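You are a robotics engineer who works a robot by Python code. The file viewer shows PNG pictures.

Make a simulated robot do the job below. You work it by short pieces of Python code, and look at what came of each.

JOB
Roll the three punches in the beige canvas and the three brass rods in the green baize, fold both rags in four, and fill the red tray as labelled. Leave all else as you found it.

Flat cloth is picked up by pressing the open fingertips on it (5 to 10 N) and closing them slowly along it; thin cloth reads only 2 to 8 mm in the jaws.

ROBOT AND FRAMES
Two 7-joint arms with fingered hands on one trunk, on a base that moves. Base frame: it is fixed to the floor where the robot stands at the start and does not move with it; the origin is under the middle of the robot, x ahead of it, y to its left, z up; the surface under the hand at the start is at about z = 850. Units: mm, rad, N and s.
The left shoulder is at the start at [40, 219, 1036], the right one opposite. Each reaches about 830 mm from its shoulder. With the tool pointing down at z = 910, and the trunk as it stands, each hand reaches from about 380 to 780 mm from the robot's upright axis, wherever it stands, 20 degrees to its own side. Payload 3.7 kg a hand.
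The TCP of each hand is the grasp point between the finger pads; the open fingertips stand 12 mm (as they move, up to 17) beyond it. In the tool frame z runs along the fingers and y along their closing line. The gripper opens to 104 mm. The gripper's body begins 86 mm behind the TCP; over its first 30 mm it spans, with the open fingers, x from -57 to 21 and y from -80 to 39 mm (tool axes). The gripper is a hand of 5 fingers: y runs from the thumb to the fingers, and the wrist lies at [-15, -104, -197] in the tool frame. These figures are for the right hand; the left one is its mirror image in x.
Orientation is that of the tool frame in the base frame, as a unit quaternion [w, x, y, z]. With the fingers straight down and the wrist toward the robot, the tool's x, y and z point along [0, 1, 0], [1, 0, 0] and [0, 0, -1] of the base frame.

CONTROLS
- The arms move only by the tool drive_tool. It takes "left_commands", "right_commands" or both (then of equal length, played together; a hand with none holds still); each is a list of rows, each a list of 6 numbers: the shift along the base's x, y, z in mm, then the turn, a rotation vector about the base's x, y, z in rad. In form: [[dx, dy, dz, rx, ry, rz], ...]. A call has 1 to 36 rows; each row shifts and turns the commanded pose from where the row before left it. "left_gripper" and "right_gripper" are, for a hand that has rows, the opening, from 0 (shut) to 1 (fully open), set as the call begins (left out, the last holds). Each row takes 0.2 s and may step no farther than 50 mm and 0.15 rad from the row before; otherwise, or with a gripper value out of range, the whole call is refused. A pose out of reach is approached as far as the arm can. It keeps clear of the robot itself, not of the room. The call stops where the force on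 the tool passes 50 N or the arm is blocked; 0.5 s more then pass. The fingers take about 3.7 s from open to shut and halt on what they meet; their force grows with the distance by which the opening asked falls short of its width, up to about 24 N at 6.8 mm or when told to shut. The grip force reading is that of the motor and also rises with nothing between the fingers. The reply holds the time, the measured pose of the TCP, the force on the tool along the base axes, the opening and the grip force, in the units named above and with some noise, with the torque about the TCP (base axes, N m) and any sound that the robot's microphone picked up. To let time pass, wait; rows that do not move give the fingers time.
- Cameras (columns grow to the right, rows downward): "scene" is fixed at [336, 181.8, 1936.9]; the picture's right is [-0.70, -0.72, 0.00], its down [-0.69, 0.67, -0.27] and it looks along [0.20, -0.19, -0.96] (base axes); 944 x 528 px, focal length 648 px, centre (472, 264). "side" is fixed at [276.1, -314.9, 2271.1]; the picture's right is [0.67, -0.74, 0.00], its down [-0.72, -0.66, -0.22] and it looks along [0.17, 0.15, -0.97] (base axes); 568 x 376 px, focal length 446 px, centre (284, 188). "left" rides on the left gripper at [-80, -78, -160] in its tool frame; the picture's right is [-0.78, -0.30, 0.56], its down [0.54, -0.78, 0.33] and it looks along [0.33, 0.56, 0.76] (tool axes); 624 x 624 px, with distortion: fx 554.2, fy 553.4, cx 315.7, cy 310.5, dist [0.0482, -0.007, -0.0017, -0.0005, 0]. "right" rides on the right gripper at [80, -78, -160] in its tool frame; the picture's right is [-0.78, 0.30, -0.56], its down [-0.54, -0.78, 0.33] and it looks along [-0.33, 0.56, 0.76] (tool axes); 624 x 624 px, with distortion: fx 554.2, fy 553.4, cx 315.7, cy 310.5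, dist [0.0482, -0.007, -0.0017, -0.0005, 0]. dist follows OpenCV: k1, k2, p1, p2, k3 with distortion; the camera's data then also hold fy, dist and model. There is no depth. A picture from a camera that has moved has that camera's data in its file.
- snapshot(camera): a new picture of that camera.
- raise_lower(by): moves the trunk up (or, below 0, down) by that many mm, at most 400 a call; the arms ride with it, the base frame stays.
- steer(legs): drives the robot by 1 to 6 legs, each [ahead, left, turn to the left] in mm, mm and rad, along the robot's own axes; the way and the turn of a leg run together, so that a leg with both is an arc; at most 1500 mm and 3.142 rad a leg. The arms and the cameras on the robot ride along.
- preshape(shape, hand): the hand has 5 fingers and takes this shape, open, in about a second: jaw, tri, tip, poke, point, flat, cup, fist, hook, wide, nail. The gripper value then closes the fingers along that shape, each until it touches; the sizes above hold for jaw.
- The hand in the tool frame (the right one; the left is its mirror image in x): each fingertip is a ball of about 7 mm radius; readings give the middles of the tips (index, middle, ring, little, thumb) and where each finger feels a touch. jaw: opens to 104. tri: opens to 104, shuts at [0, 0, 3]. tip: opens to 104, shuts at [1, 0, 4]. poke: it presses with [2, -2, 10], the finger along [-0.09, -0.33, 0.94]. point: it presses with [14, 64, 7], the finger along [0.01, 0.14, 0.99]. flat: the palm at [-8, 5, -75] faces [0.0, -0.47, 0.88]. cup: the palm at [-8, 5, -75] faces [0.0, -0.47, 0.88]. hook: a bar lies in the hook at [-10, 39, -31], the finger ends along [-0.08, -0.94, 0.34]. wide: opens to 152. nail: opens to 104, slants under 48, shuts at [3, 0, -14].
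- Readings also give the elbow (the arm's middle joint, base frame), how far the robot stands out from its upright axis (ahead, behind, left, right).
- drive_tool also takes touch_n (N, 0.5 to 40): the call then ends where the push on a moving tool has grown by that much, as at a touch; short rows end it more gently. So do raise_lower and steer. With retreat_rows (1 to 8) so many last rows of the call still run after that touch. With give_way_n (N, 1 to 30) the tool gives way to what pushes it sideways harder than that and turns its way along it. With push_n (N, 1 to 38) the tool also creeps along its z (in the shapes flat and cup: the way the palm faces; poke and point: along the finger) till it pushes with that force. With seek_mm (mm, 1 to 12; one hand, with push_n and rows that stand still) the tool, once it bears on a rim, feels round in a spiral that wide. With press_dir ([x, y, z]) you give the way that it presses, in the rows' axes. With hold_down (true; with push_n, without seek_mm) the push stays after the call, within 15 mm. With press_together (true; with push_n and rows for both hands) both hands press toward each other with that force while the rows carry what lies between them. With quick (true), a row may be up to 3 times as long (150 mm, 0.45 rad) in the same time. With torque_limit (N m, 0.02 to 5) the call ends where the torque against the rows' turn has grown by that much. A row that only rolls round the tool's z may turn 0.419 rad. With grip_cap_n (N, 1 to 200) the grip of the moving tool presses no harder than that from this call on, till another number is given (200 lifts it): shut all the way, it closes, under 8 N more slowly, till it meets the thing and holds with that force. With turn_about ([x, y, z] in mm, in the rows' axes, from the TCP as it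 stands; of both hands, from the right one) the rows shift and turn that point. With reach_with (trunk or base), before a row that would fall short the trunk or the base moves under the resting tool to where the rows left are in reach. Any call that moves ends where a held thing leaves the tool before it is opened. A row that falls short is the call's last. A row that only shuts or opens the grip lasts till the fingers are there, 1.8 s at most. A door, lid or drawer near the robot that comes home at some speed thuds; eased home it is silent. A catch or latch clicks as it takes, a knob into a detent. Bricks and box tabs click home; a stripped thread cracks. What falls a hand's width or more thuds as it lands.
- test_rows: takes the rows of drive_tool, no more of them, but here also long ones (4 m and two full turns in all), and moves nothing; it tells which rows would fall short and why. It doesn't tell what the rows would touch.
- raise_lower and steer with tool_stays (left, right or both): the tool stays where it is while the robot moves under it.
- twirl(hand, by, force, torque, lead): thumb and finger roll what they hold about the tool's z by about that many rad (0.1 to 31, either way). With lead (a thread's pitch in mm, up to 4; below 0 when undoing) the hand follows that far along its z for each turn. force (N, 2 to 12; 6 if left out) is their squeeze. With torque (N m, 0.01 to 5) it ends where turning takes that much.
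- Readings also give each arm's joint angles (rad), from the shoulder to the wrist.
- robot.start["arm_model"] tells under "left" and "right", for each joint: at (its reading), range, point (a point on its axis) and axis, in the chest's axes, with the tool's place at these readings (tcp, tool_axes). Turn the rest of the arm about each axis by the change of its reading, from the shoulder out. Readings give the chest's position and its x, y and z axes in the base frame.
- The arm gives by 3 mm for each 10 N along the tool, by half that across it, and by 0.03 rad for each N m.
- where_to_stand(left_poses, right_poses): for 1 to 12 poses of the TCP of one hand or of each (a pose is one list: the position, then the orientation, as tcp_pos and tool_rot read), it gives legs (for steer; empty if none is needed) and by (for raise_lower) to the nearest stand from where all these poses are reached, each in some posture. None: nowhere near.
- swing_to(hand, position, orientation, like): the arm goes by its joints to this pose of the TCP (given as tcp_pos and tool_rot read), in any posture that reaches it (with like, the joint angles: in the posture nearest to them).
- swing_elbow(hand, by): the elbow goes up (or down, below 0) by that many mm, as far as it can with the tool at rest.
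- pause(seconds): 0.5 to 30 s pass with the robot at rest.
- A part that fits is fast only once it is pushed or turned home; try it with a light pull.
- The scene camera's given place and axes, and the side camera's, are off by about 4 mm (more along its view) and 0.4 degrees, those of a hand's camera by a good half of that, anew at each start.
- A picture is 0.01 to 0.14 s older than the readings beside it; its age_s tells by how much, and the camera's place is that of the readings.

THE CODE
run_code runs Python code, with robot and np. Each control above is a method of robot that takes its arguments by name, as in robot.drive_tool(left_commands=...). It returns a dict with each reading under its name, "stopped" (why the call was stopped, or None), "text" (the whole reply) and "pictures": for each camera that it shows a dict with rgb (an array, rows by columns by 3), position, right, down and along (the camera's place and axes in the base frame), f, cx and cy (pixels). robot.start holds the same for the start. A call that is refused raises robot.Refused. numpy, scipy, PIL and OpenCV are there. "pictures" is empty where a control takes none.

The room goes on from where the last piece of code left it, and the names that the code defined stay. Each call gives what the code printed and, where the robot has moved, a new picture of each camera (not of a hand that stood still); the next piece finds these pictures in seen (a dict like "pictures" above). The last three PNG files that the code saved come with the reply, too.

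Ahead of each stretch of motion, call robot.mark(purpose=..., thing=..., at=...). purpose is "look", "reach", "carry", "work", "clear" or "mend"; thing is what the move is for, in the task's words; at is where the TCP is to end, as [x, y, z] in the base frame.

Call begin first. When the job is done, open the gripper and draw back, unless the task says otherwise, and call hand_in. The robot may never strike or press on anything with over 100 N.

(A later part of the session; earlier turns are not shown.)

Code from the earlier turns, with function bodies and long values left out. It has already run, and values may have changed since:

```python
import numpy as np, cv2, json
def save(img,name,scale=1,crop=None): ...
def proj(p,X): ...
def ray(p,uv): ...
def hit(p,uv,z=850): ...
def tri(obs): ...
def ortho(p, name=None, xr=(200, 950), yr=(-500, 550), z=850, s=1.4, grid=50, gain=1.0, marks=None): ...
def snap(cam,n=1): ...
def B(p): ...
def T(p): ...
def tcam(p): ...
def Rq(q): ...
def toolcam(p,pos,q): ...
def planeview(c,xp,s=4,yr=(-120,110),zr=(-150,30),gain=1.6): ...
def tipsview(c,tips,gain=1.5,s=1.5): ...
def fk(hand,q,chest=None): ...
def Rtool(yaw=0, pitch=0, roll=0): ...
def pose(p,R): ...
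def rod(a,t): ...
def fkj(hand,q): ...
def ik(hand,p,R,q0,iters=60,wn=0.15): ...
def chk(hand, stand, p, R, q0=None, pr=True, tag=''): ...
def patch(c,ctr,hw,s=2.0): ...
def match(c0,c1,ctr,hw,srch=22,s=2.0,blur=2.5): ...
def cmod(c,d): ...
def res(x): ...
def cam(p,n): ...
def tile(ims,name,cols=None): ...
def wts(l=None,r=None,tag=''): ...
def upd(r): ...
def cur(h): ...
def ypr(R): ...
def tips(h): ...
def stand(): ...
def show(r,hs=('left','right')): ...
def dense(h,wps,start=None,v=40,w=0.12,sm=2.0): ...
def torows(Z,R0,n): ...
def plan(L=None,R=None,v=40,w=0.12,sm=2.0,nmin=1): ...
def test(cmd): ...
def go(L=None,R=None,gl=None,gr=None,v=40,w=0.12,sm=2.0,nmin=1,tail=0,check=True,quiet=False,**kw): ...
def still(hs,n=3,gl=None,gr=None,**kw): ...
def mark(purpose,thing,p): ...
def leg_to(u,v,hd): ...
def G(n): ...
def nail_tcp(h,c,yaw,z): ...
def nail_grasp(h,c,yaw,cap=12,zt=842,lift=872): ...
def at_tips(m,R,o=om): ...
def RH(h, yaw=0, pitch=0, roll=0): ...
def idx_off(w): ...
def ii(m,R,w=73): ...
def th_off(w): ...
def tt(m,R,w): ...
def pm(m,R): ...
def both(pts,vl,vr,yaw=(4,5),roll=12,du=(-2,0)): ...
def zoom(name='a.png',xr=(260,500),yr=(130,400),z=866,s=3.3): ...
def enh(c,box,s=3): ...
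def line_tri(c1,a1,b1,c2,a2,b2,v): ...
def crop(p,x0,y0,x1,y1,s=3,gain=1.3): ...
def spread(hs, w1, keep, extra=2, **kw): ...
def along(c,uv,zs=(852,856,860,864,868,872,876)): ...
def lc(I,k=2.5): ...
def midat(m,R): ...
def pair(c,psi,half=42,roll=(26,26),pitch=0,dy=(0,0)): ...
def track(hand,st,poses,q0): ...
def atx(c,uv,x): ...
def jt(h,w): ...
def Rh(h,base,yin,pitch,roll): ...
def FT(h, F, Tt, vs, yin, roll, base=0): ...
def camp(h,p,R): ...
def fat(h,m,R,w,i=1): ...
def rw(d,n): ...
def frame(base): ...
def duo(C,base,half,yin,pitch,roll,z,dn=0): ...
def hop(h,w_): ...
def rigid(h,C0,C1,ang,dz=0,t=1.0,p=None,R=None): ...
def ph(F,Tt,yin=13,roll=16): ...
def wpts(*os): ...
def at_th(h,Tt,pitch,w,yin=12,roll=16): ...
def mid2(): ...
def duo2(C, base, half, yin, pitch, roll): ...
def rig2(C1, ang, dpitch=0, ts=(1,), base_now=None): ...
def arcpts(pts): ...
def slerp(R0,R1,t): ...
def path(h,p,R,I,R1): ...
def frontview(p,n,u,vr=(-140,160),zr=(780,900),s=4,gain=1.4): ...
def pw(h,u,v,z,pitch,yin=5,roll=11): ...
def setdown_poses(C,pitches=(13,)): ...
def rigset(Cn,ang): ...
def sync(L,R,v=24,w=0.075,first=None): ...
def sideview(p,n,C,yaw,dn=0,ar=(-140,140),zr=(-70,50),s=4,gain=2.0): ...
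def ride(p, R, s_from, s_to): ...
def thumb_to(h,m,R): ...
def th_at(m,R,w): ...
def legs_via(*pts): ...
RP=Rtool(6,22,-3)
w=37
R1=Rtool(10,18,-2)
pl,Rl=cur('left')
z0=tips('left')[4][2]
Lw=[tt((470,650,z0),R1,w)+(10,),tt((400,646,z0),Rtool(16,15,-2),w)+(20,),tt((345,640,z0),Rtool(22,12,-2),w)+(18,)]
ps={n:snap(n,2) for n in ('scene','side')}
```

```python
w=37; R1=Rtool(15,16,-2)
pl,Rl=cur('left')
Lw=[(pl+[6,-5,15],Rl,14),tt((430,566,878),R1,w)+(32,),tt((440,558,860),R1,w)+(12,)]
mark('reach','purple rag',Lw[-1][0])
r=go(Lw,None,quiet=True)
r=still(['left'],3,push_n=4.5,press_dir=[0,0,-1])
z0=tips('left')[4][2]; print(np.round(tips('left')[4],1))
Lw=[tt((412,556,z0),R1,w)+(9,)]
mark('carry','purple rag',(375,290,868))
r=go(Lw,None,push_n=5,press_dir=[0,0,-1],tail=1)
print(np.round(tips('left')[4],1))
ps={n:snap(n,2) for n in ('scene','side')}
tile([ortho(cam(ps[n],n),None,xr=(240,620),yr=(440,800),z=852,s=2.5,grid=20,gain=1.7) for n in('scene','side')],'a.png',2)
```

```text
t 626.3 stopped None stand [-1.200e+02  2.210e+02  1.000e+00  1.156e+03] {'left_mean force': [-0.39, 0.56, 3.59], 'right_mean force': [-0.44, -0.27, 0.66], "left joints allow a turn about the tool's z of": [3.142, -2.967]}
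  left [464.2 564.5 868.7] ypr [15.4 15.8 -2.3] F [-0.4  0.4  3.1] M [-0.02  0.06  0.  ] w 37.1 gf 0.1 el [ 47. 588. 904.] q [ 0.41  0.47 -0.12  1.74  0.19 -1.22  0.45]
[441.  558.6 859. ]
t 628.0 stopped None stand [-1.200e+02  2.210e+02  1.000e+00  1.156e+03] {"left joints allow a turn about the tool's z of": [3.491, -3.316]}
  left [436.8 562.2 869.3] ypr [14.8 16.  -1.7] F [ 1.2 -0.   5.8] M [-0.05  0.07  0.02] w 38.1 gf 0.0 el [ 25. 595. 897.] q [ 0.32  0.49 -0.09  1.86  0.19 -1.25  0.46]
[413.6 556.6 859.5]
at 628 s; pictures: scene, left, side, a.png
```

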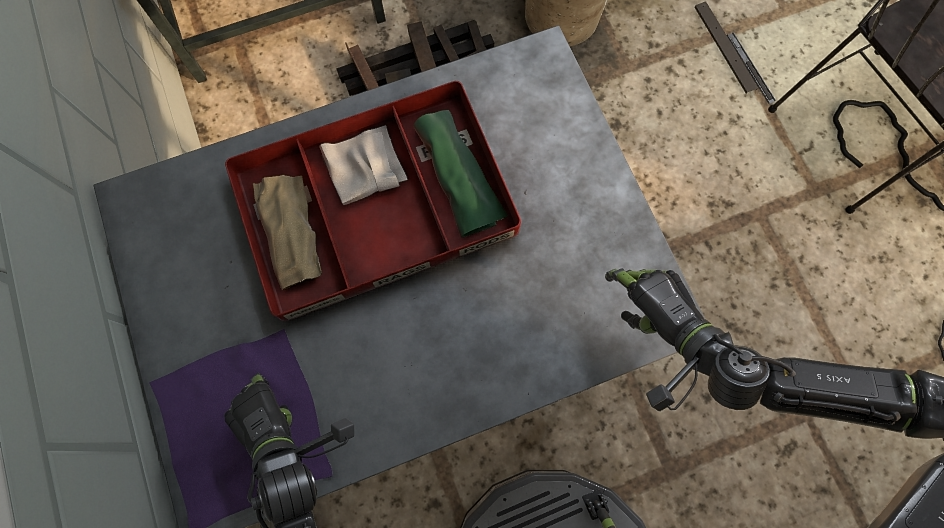

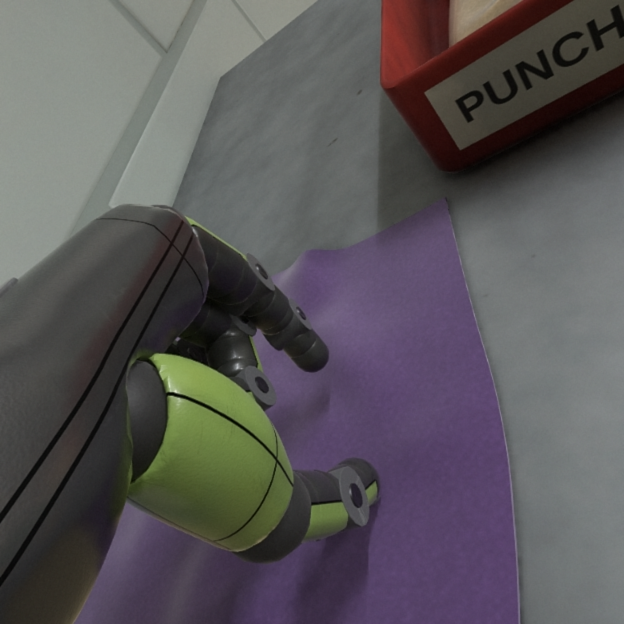

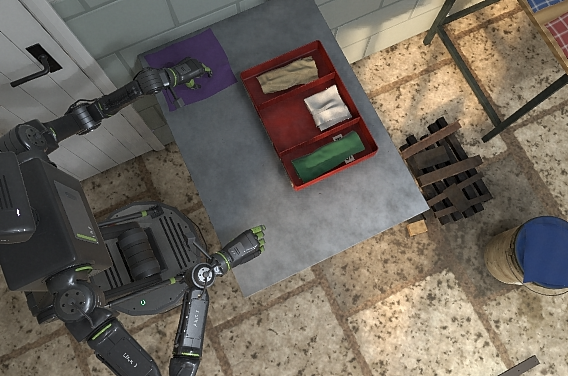

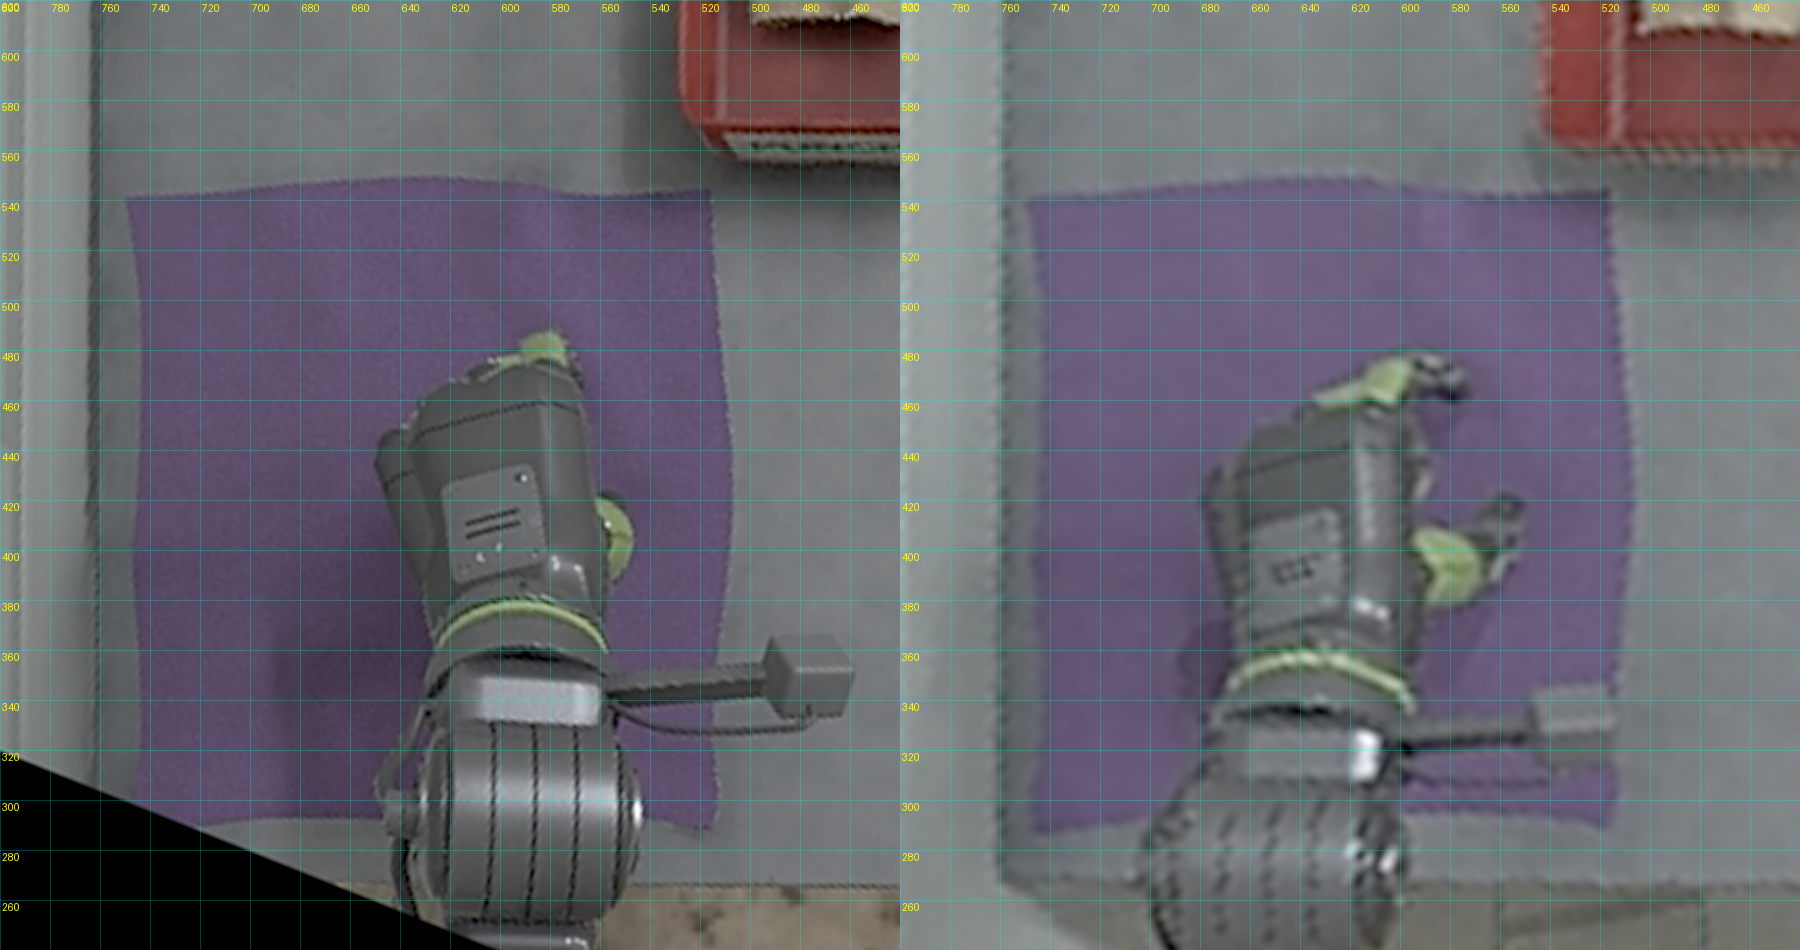

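```python
print(stand())
r=upd(robot.steer(legs=legs_via((-168,-45,0)))); show(r)
print(np.round(tips('left')[4],1))
ps={n:snap(n,2) for n in ('scene','side')}
tile([ortho(cam(ps[n],n),None,xr=(200,580),yr=(200,560),z=852,s=2.5,grid=20,gain=1.7) for n in('scene','side')],'a.png',2)
```

```text
(np.float64(-120.10681190385363), np.float64(221.00145640762716), np.float64(0.5421953440548812), 1155.9)
t 630.6 stopped None stand [-1.700e+02 -4.500e+01 -1.000e+00  1.156e+03] {}
  left [392.6 286.3 869.3] ypr [13.9 16.  -1.9] F [-0.8 -1.1  6.9] M [-0.08  0.16  0.02] w 38.1 gf 0.0 el [-19. 327. 897.] q [ 0.32  0.49 -0.09  1.86  0.19 -1.25  0.46]
  right [ 317.8 -274.8  955. ] ypr [ 4.2 25.   8.1] F [-0.4 -0.2  0.9] M [-0.04  0.06  0.01] w 50.8 gf 0.0 el [ -29. -559. 1142.] q [ 1.46  1.3  -1.72  2.28  0.31 -0.8   1.48]
[368.4 279.4 859.6]
at 631 s; pictures: scene, right, left, side, a.png
```

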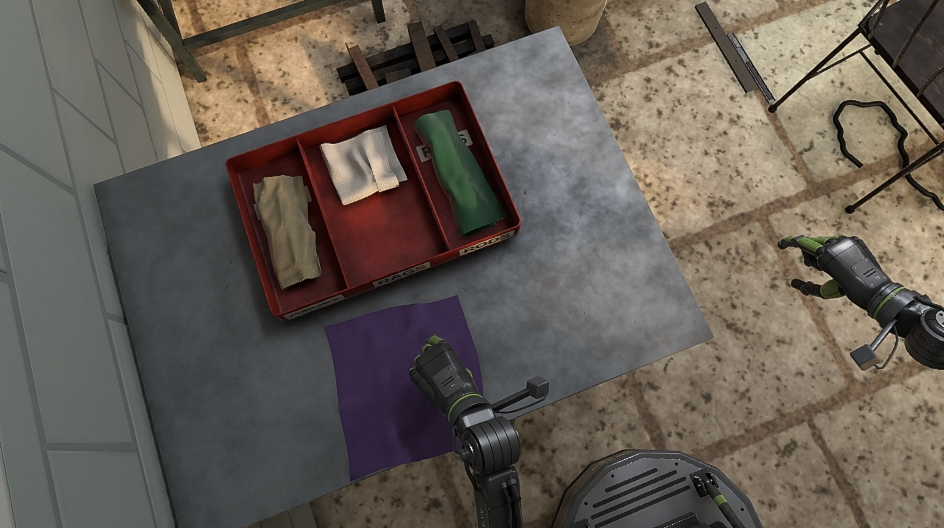

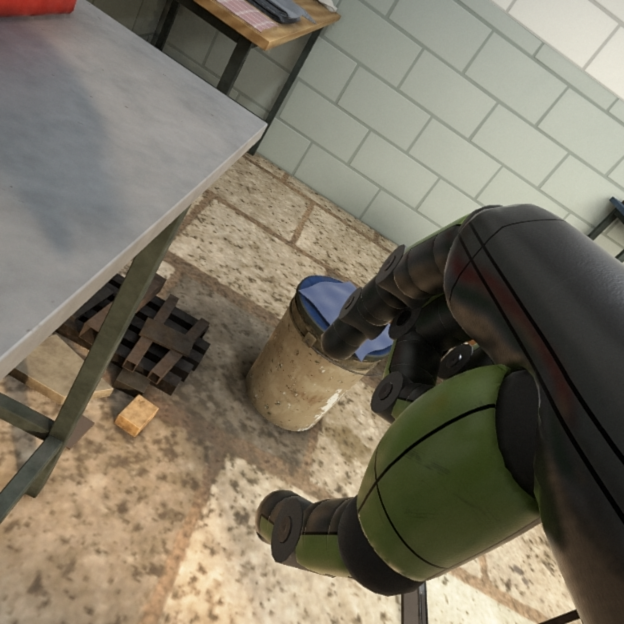

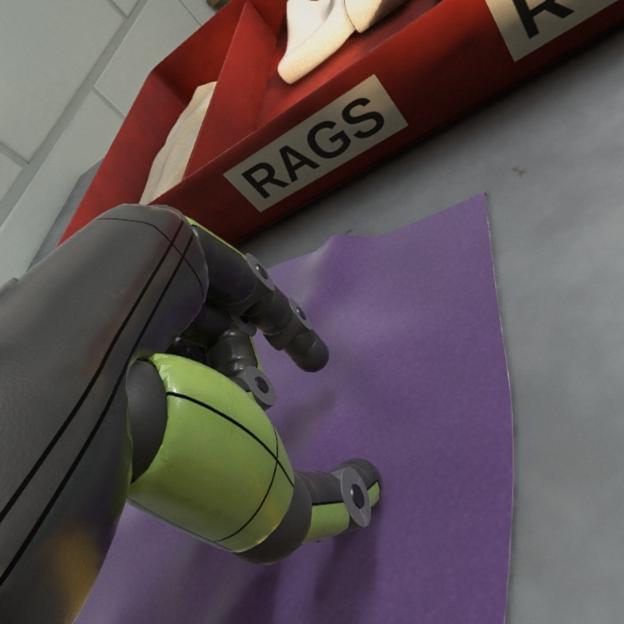

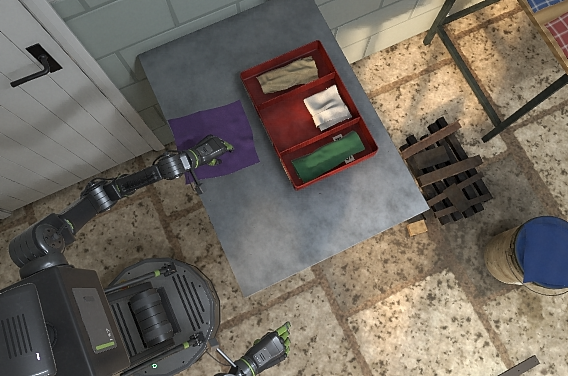

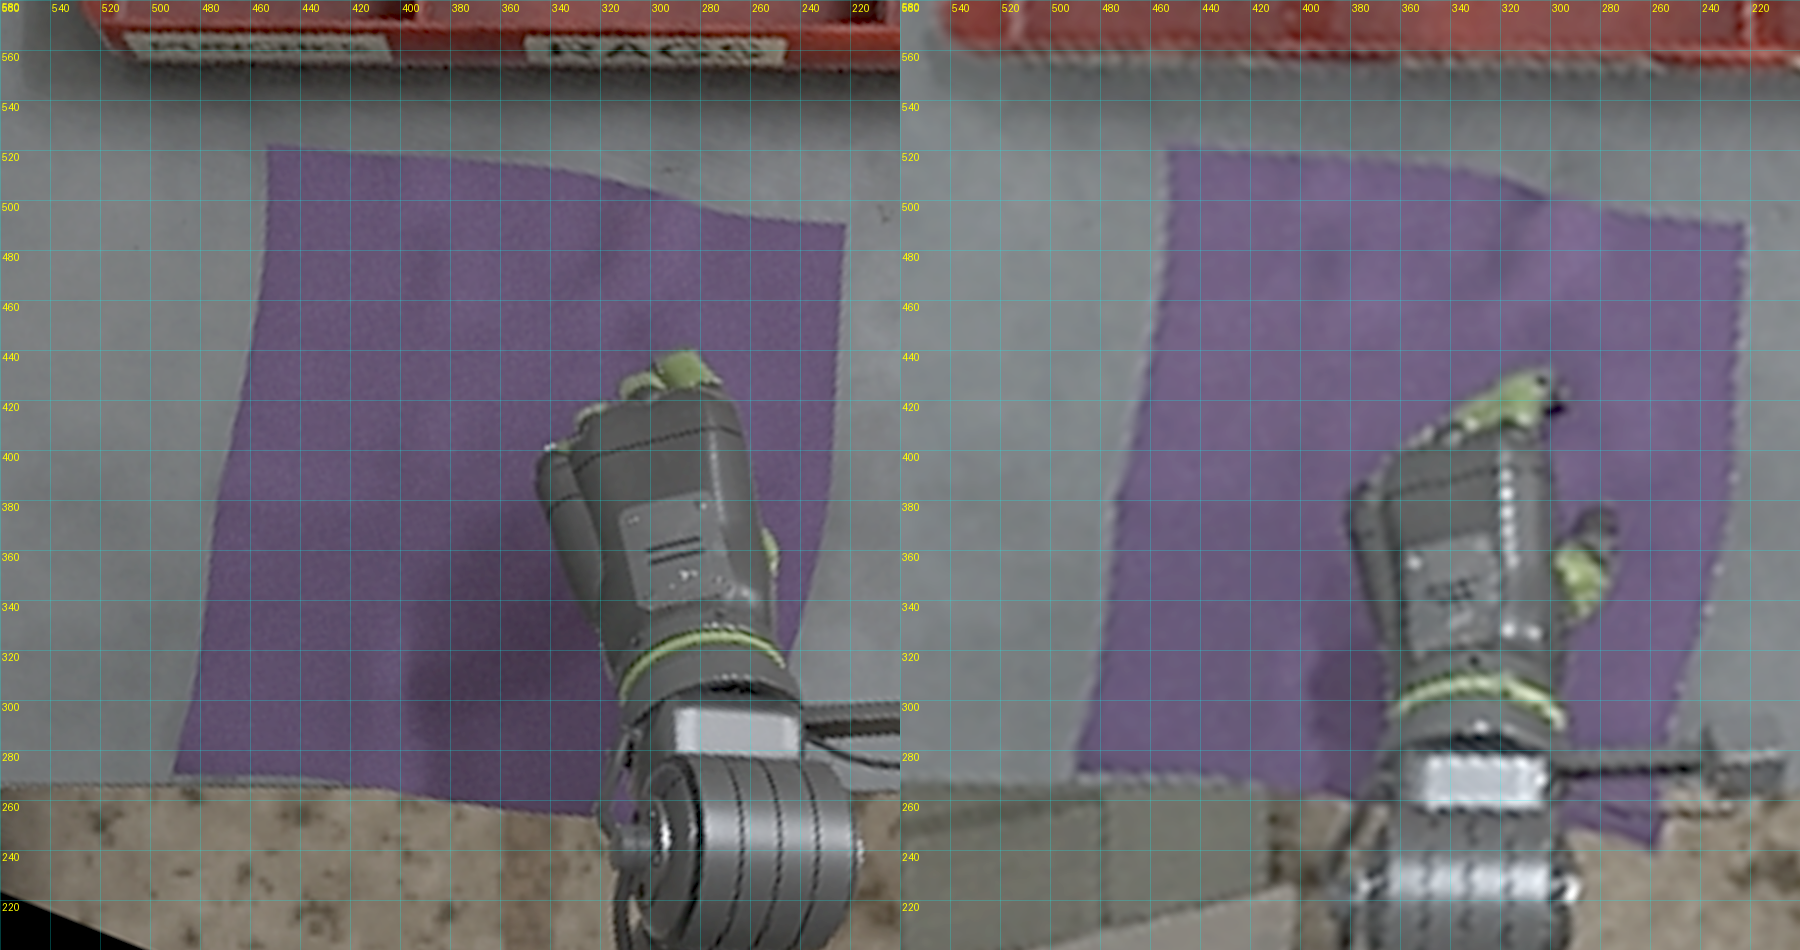

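```python
z0=tips('left')[4][2]; w=38
Lw=[tt((362,200,z0),Rtool(4,16,-2),w)+(24,),tt((357,90,z0),Rtool(-7,16,-2),w)+(24,),tt((359,0,z0),Rtool(-8,16,-2),w)+(24,),tt((367,-100,z0),Rtool(-6,16,-2),w)+(20,)]
pr_,Rr=cur('right')
mark('carry','purple rag',Lw[-1][0])
print(np.round(camp('left',*Lw[-1][:2])),np.round(camp('right',pr_,Rr)))
r=go(None,[(np.array([255,-340,900.]),RH('right',12,45,10),40)],gr=0.5,quiet=True)
r=go(Lw,None,push_n=4.5,press_dir=[0,0,-1],tail=1)
print(np.round(tips('left')[4],1))
ps={n:snap(n,2) for n in ('scene','side')}
tile([ortho(cam(ps[n],n),None,xr=(200,540),yr=(-200,160),z=852,s=2.5,grid=20,gain=1.7) for n in('scene','side')],'a.png',2)
```

```text
[ 265. -164. 1005.] [ 172. -229. 1076.]
t 636.6 stopped None stand [-1.700e+02 -4.500e+01 -1.000e+00  1.156e+03] {"left joints allow a turn about the tool's z of": [2.443, 0.0]}
  left [ 391.7 -102.5  871.3] ypr [-6.4 15.9 -2. ] F [-0.4  0.8  5.1] M [0.04 0.07 0.02] w 36.0 gf 0.0 el [ 49. 117. 900.] q [ 0.55 -0.16 -0.65  1.58 -0.25 -1.32  0.59]
[ 368.8 -100.1  861.9]
at 637 s; pictures: scene, right, left, side, a.png
```

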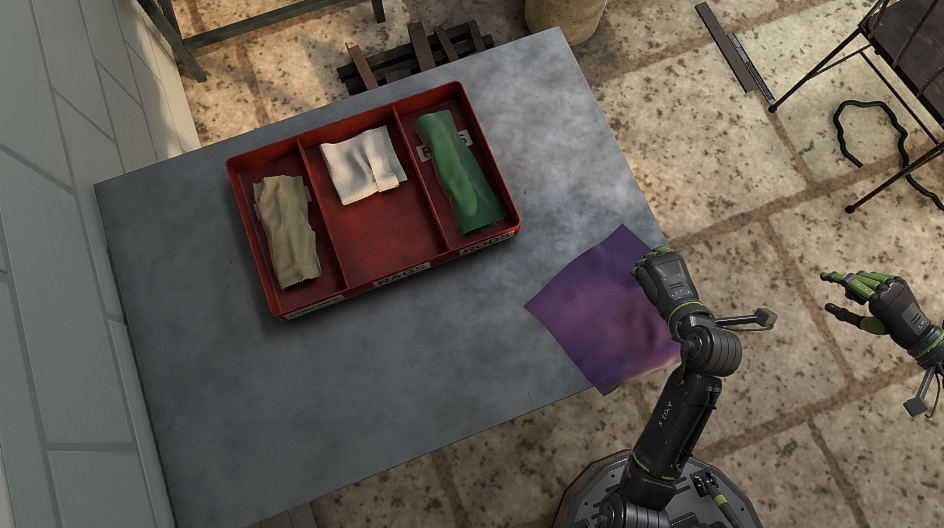

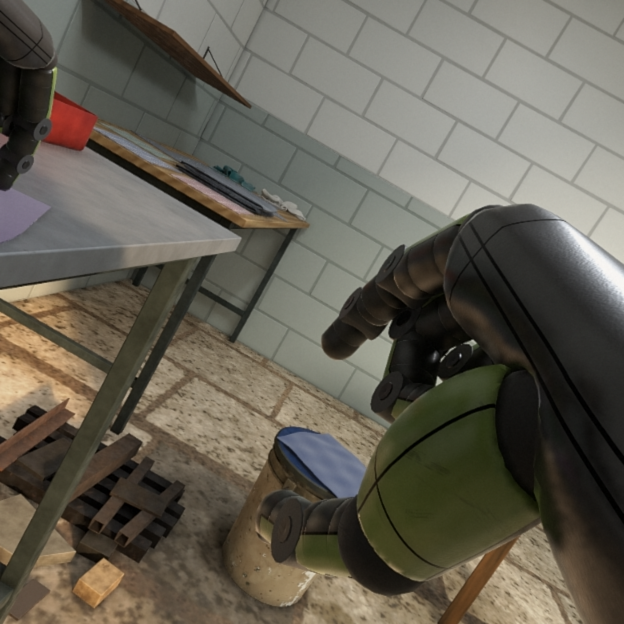

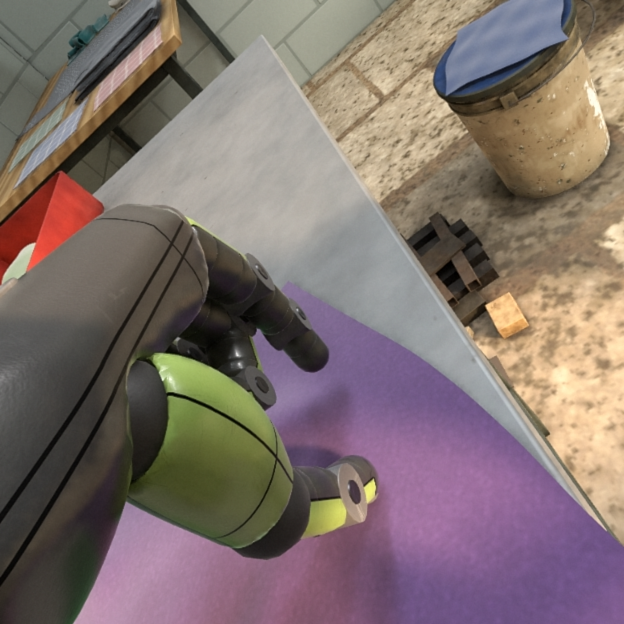

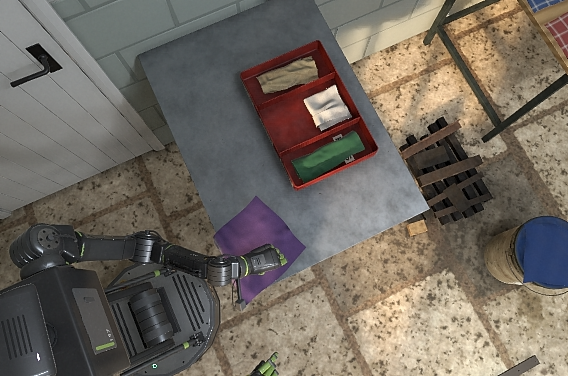

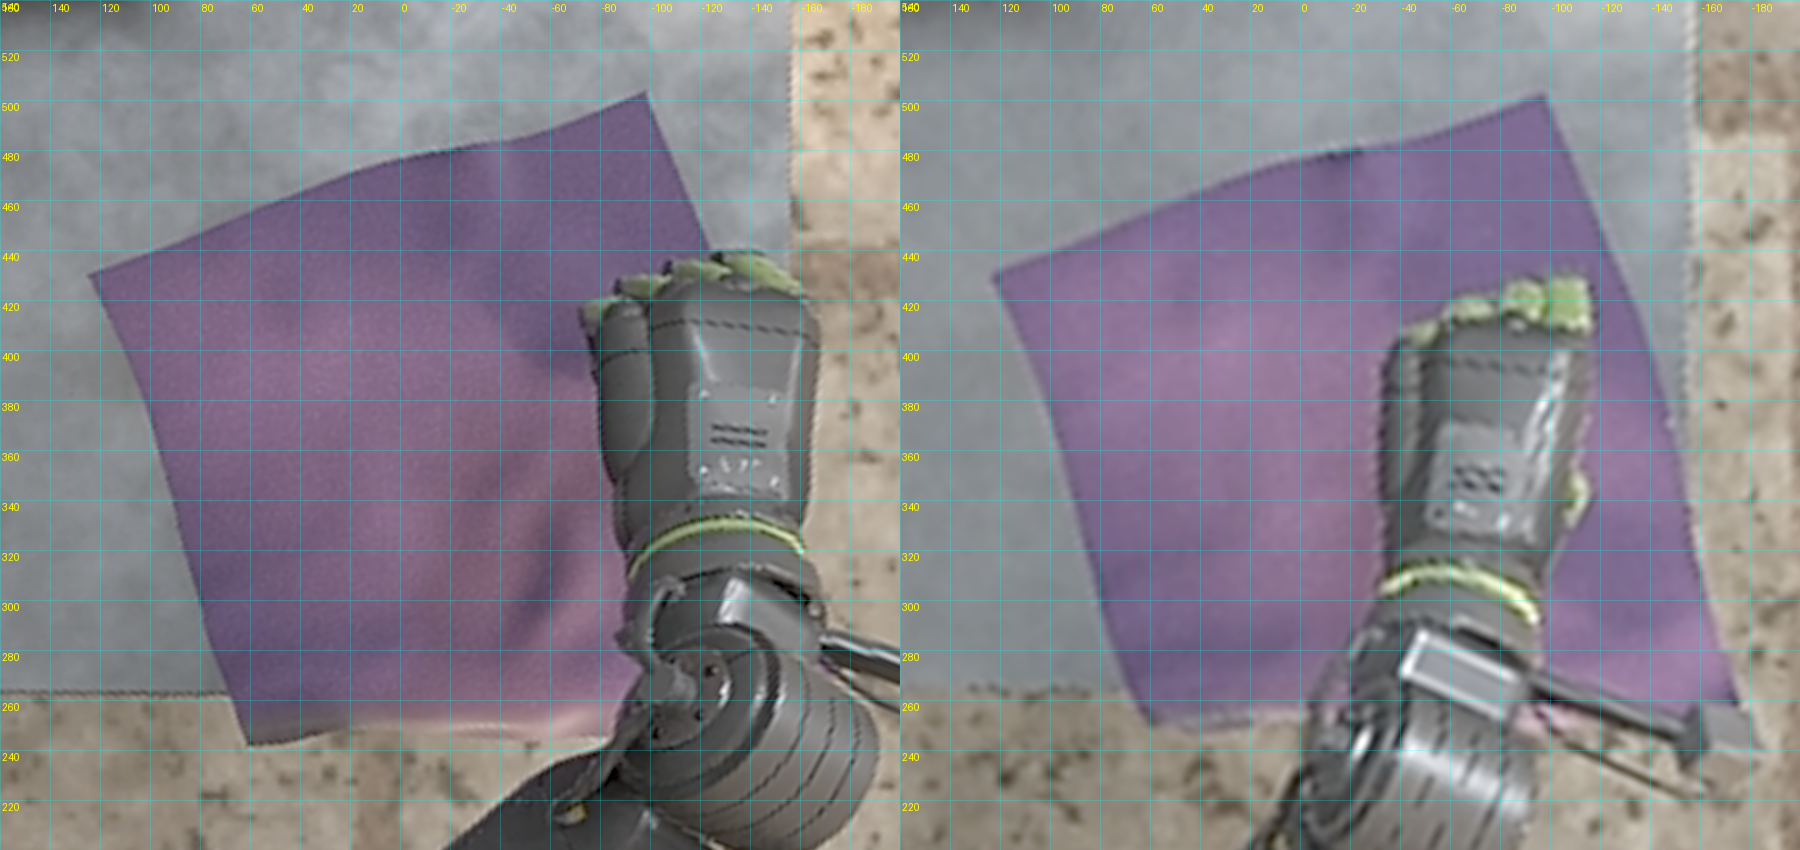

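```python
pl,Rl=cur('left'); pr_,Rr=cur('right')
RLf=Rtool(-3,16,-4); RRi=RH('right',4,32,6); w=37
Lw=[(pl+[-2,6,15],Rl,14),tt((320,0,880),RLf,w)+(34,),tt((293,42,874),RLf,w)+(24,),tt((291,45,861),RLf,w)+(10,)]
Rw=[(pr_+[-2,15,-3],Rr,14),ii((285,-190,885),slerp(Rr,RRi,0.7),73)+(34,),ii((291,-132,872),RRi,73)+(24,),ii((292,-128,859),RRi,73)+(10,)]
for a,b in zip(Lw,Rw): print(np.round(camp('left',a[0],a[1])),np.round(camp('right',b[0],b[1])))
Lo,Ro=sync(Lw,Rw,w=0.11)
mark('reach','purple rag',Lw[-1][0])
r=go(Lo,Ro,gr=73/104,quiet=True)
r=still(['left','right'],4,push_n=4.5,press_dir=[0,0,-1])
print(np.round(tips('right')[[0,4]],1),np.round(tips('left')[[0,4]],1))
ps={n:snap(n,2) for n in ('scene','side')}
tile([ortho(cam(ps[n],n),None,xr=(200,540),yr=(-200,160),z=852,s=2.5,grid=20,gain=1.7,marks=[tips('left')[4],tips('right')[0]]) for n in('scene','side')],'a.png',2)
```

```text
[ 262. -157. 1021.] [  70. -313.  964.]
[ 221.  -63. 1027.] [  80. -154.  954.]
[ 194.  -21. 1021.] [ 93. -83. 953.]
[ 192.  -18. 1008.] [ 94. -79. 940.]
t 640.6 stopped None stand [-1.700e+02 -4.500e+01 -1.000e+00  1.156e+03] {'left_mean force': [-0.18, -0.05, 4.33], 'right_mean force': [-0.5, -0.29, 1.77], "left joints allow a turn about the tool's z of": [4.363, -1.222], "right joints allow a turn about the tool's z of": [1.571, -1.92]}
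  left [316.   44.5 869.8] ypr [-2.8 16.2 -4.2] F [ 0.7 -0.4  3.4] M [ 0.01 -0.01  0.04] w 37.4 gf 0.0 el [ 11. 294. 895.] q [ 0.43  0.42 -0.72  2.13  0.02 -1.43  0.82]
  right [ 253.6 -130.   835.9] ypr [ 4.1 32.2  5.9] F [-0.1 -0.2  2.8] M [-0.02 -0.01  0.04] w 71.4 gf 0.1 el [  57. -466. 1005.] q [ 0.91  0.77 -1.76  2.26 -0.45 -1.39  1.77]
[[ 293.5 -126.8  856.2]
 [ 218.7 -132.3  809.8]] [[341.6  42.6 872.6]
 [293.1  45.4 860.3]]
at 641 s; pictures: scene, right, left, side, a.png
```

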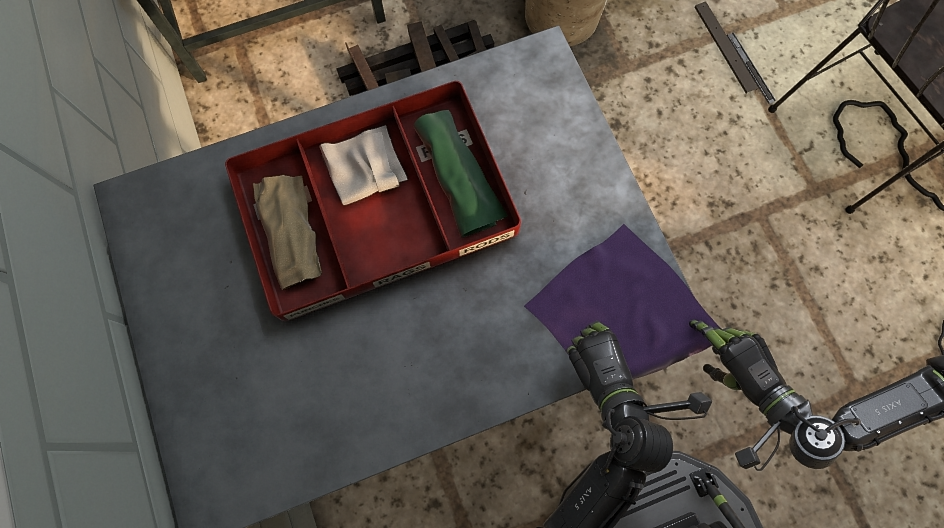

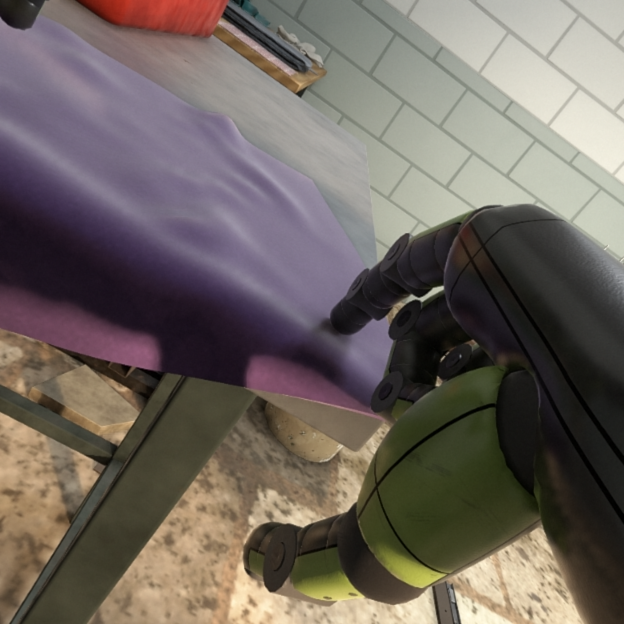

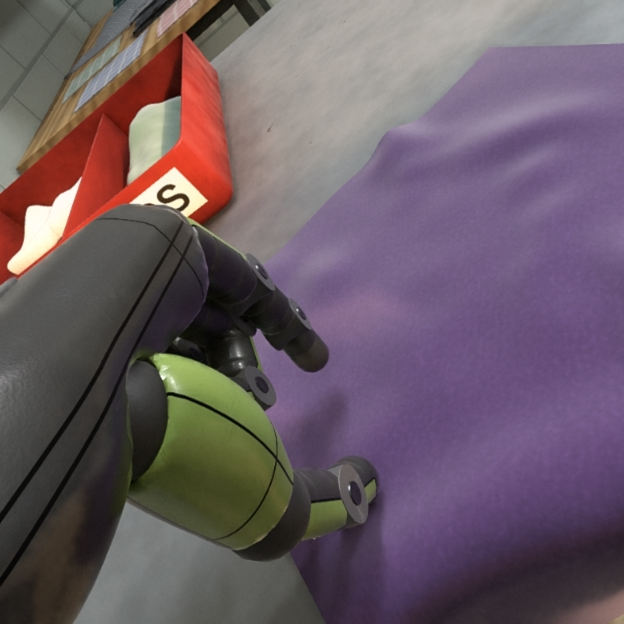

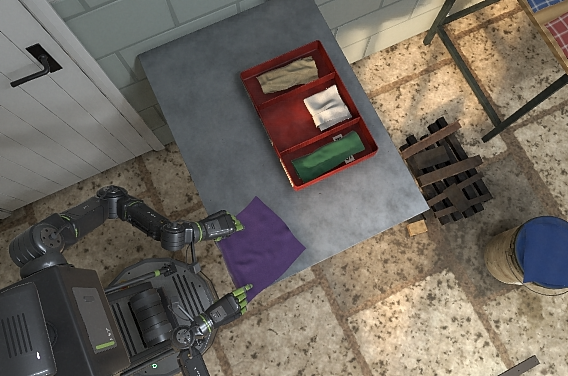

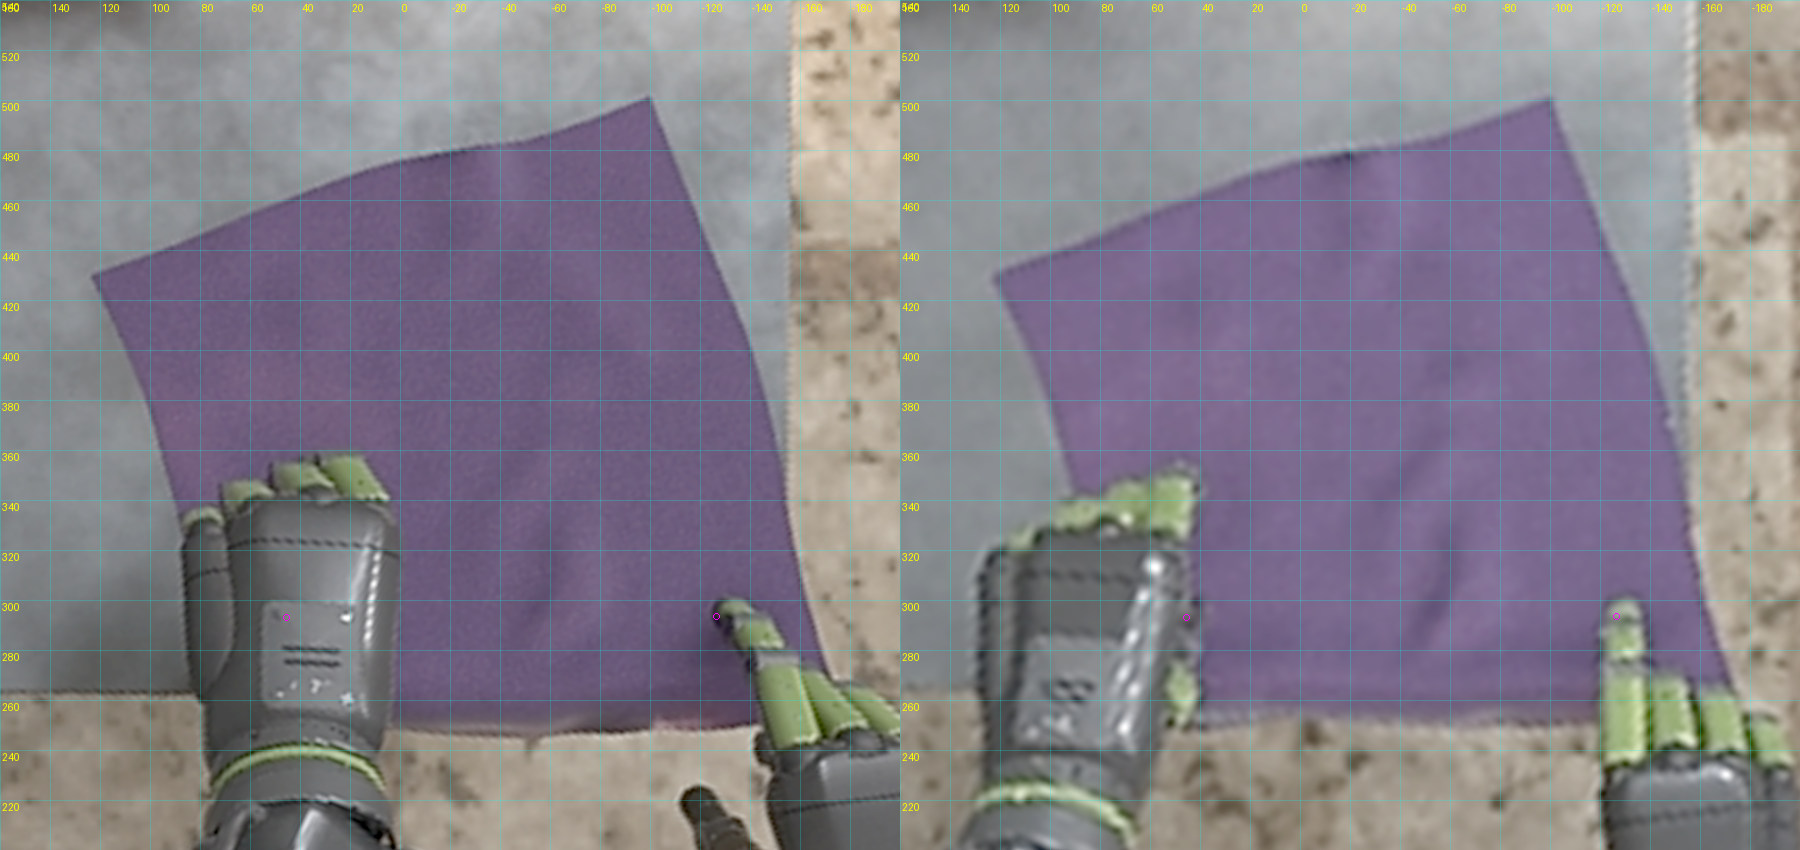

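```python
pl,Rl=cur('left'); pr_,Rr=cur('right')
mark('work','purple rag',pl+[48,-16,0])
r=go([(pl+[24,-6,0],Rtool(-6,16,-4),-4),(pl+[48,-16,0],Rtool(-9,16,-4),-4)],[(pr_+[-2,-4,0],Rr,-4),(pr_+[-4,-9,0],Rr,-4)],tail=1,sm=1.2,push_n=4.5,press_dir=[0,0,-1])
print(np.round(tips('right')[[0,4]],1),np.round(tips('left')[[0,4]],1))
ps={n:snap(n,2) for n in ('scene','side','right')}
tile([ortho(cam(ps[n],n),None,xr=(200,540),yr=(-200,160),z=852,s=2.5,grid=20,gain=1.7,marks=[tips('left')[4],tips('right')[0]]) for n in('scene','side')],'a.png',2)
tile([frontview(ps['right'],'right',250,vr=(-200,40),zr=(780,900),s=4,gain=1.8)],'b.png',1)
```

```text
t 643.5 stopped None stand [-1.700e+02 -4.500e+01 -1.000e+00  1.156e+03] {"left joints allow a turn about the tool's z of": [3.84, -1.396], "right joints allow a turn about the tool's z of": [1.571, -5.76]}
  left [364.   28.6 869.5] ypr [-8.7 15.9 -3.9] F [-0.5  0.1  3.6] M [-0.01  0.01  0.02] w 36.8 gf 0.1 el [ 42. 284. 909.] q [ 0.55  0.38 -0.71  1.94  0.15 -1.3   0.71]
  right [ 249.9 -138.2  836.5] ypr [ 4.1 32.5  6. ] F [ 0.7 -0.2  5.1] M [ 0.   -0.11  0.02] w 72.4 gf 0.1 el [  50. -474. 1008.] q [ 0.9   0.8  -1.76  2.27 -0.47 -1.38  1.77]
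[[ 287.5 -135.3  856. ]
 [ 215.1 -140.5  810.3]] [[389.2  24.2 872.2]
 [341.2  31.9 860.1]]
at 644 s; pictures: scene, right, left, side, a.png, b.png
```

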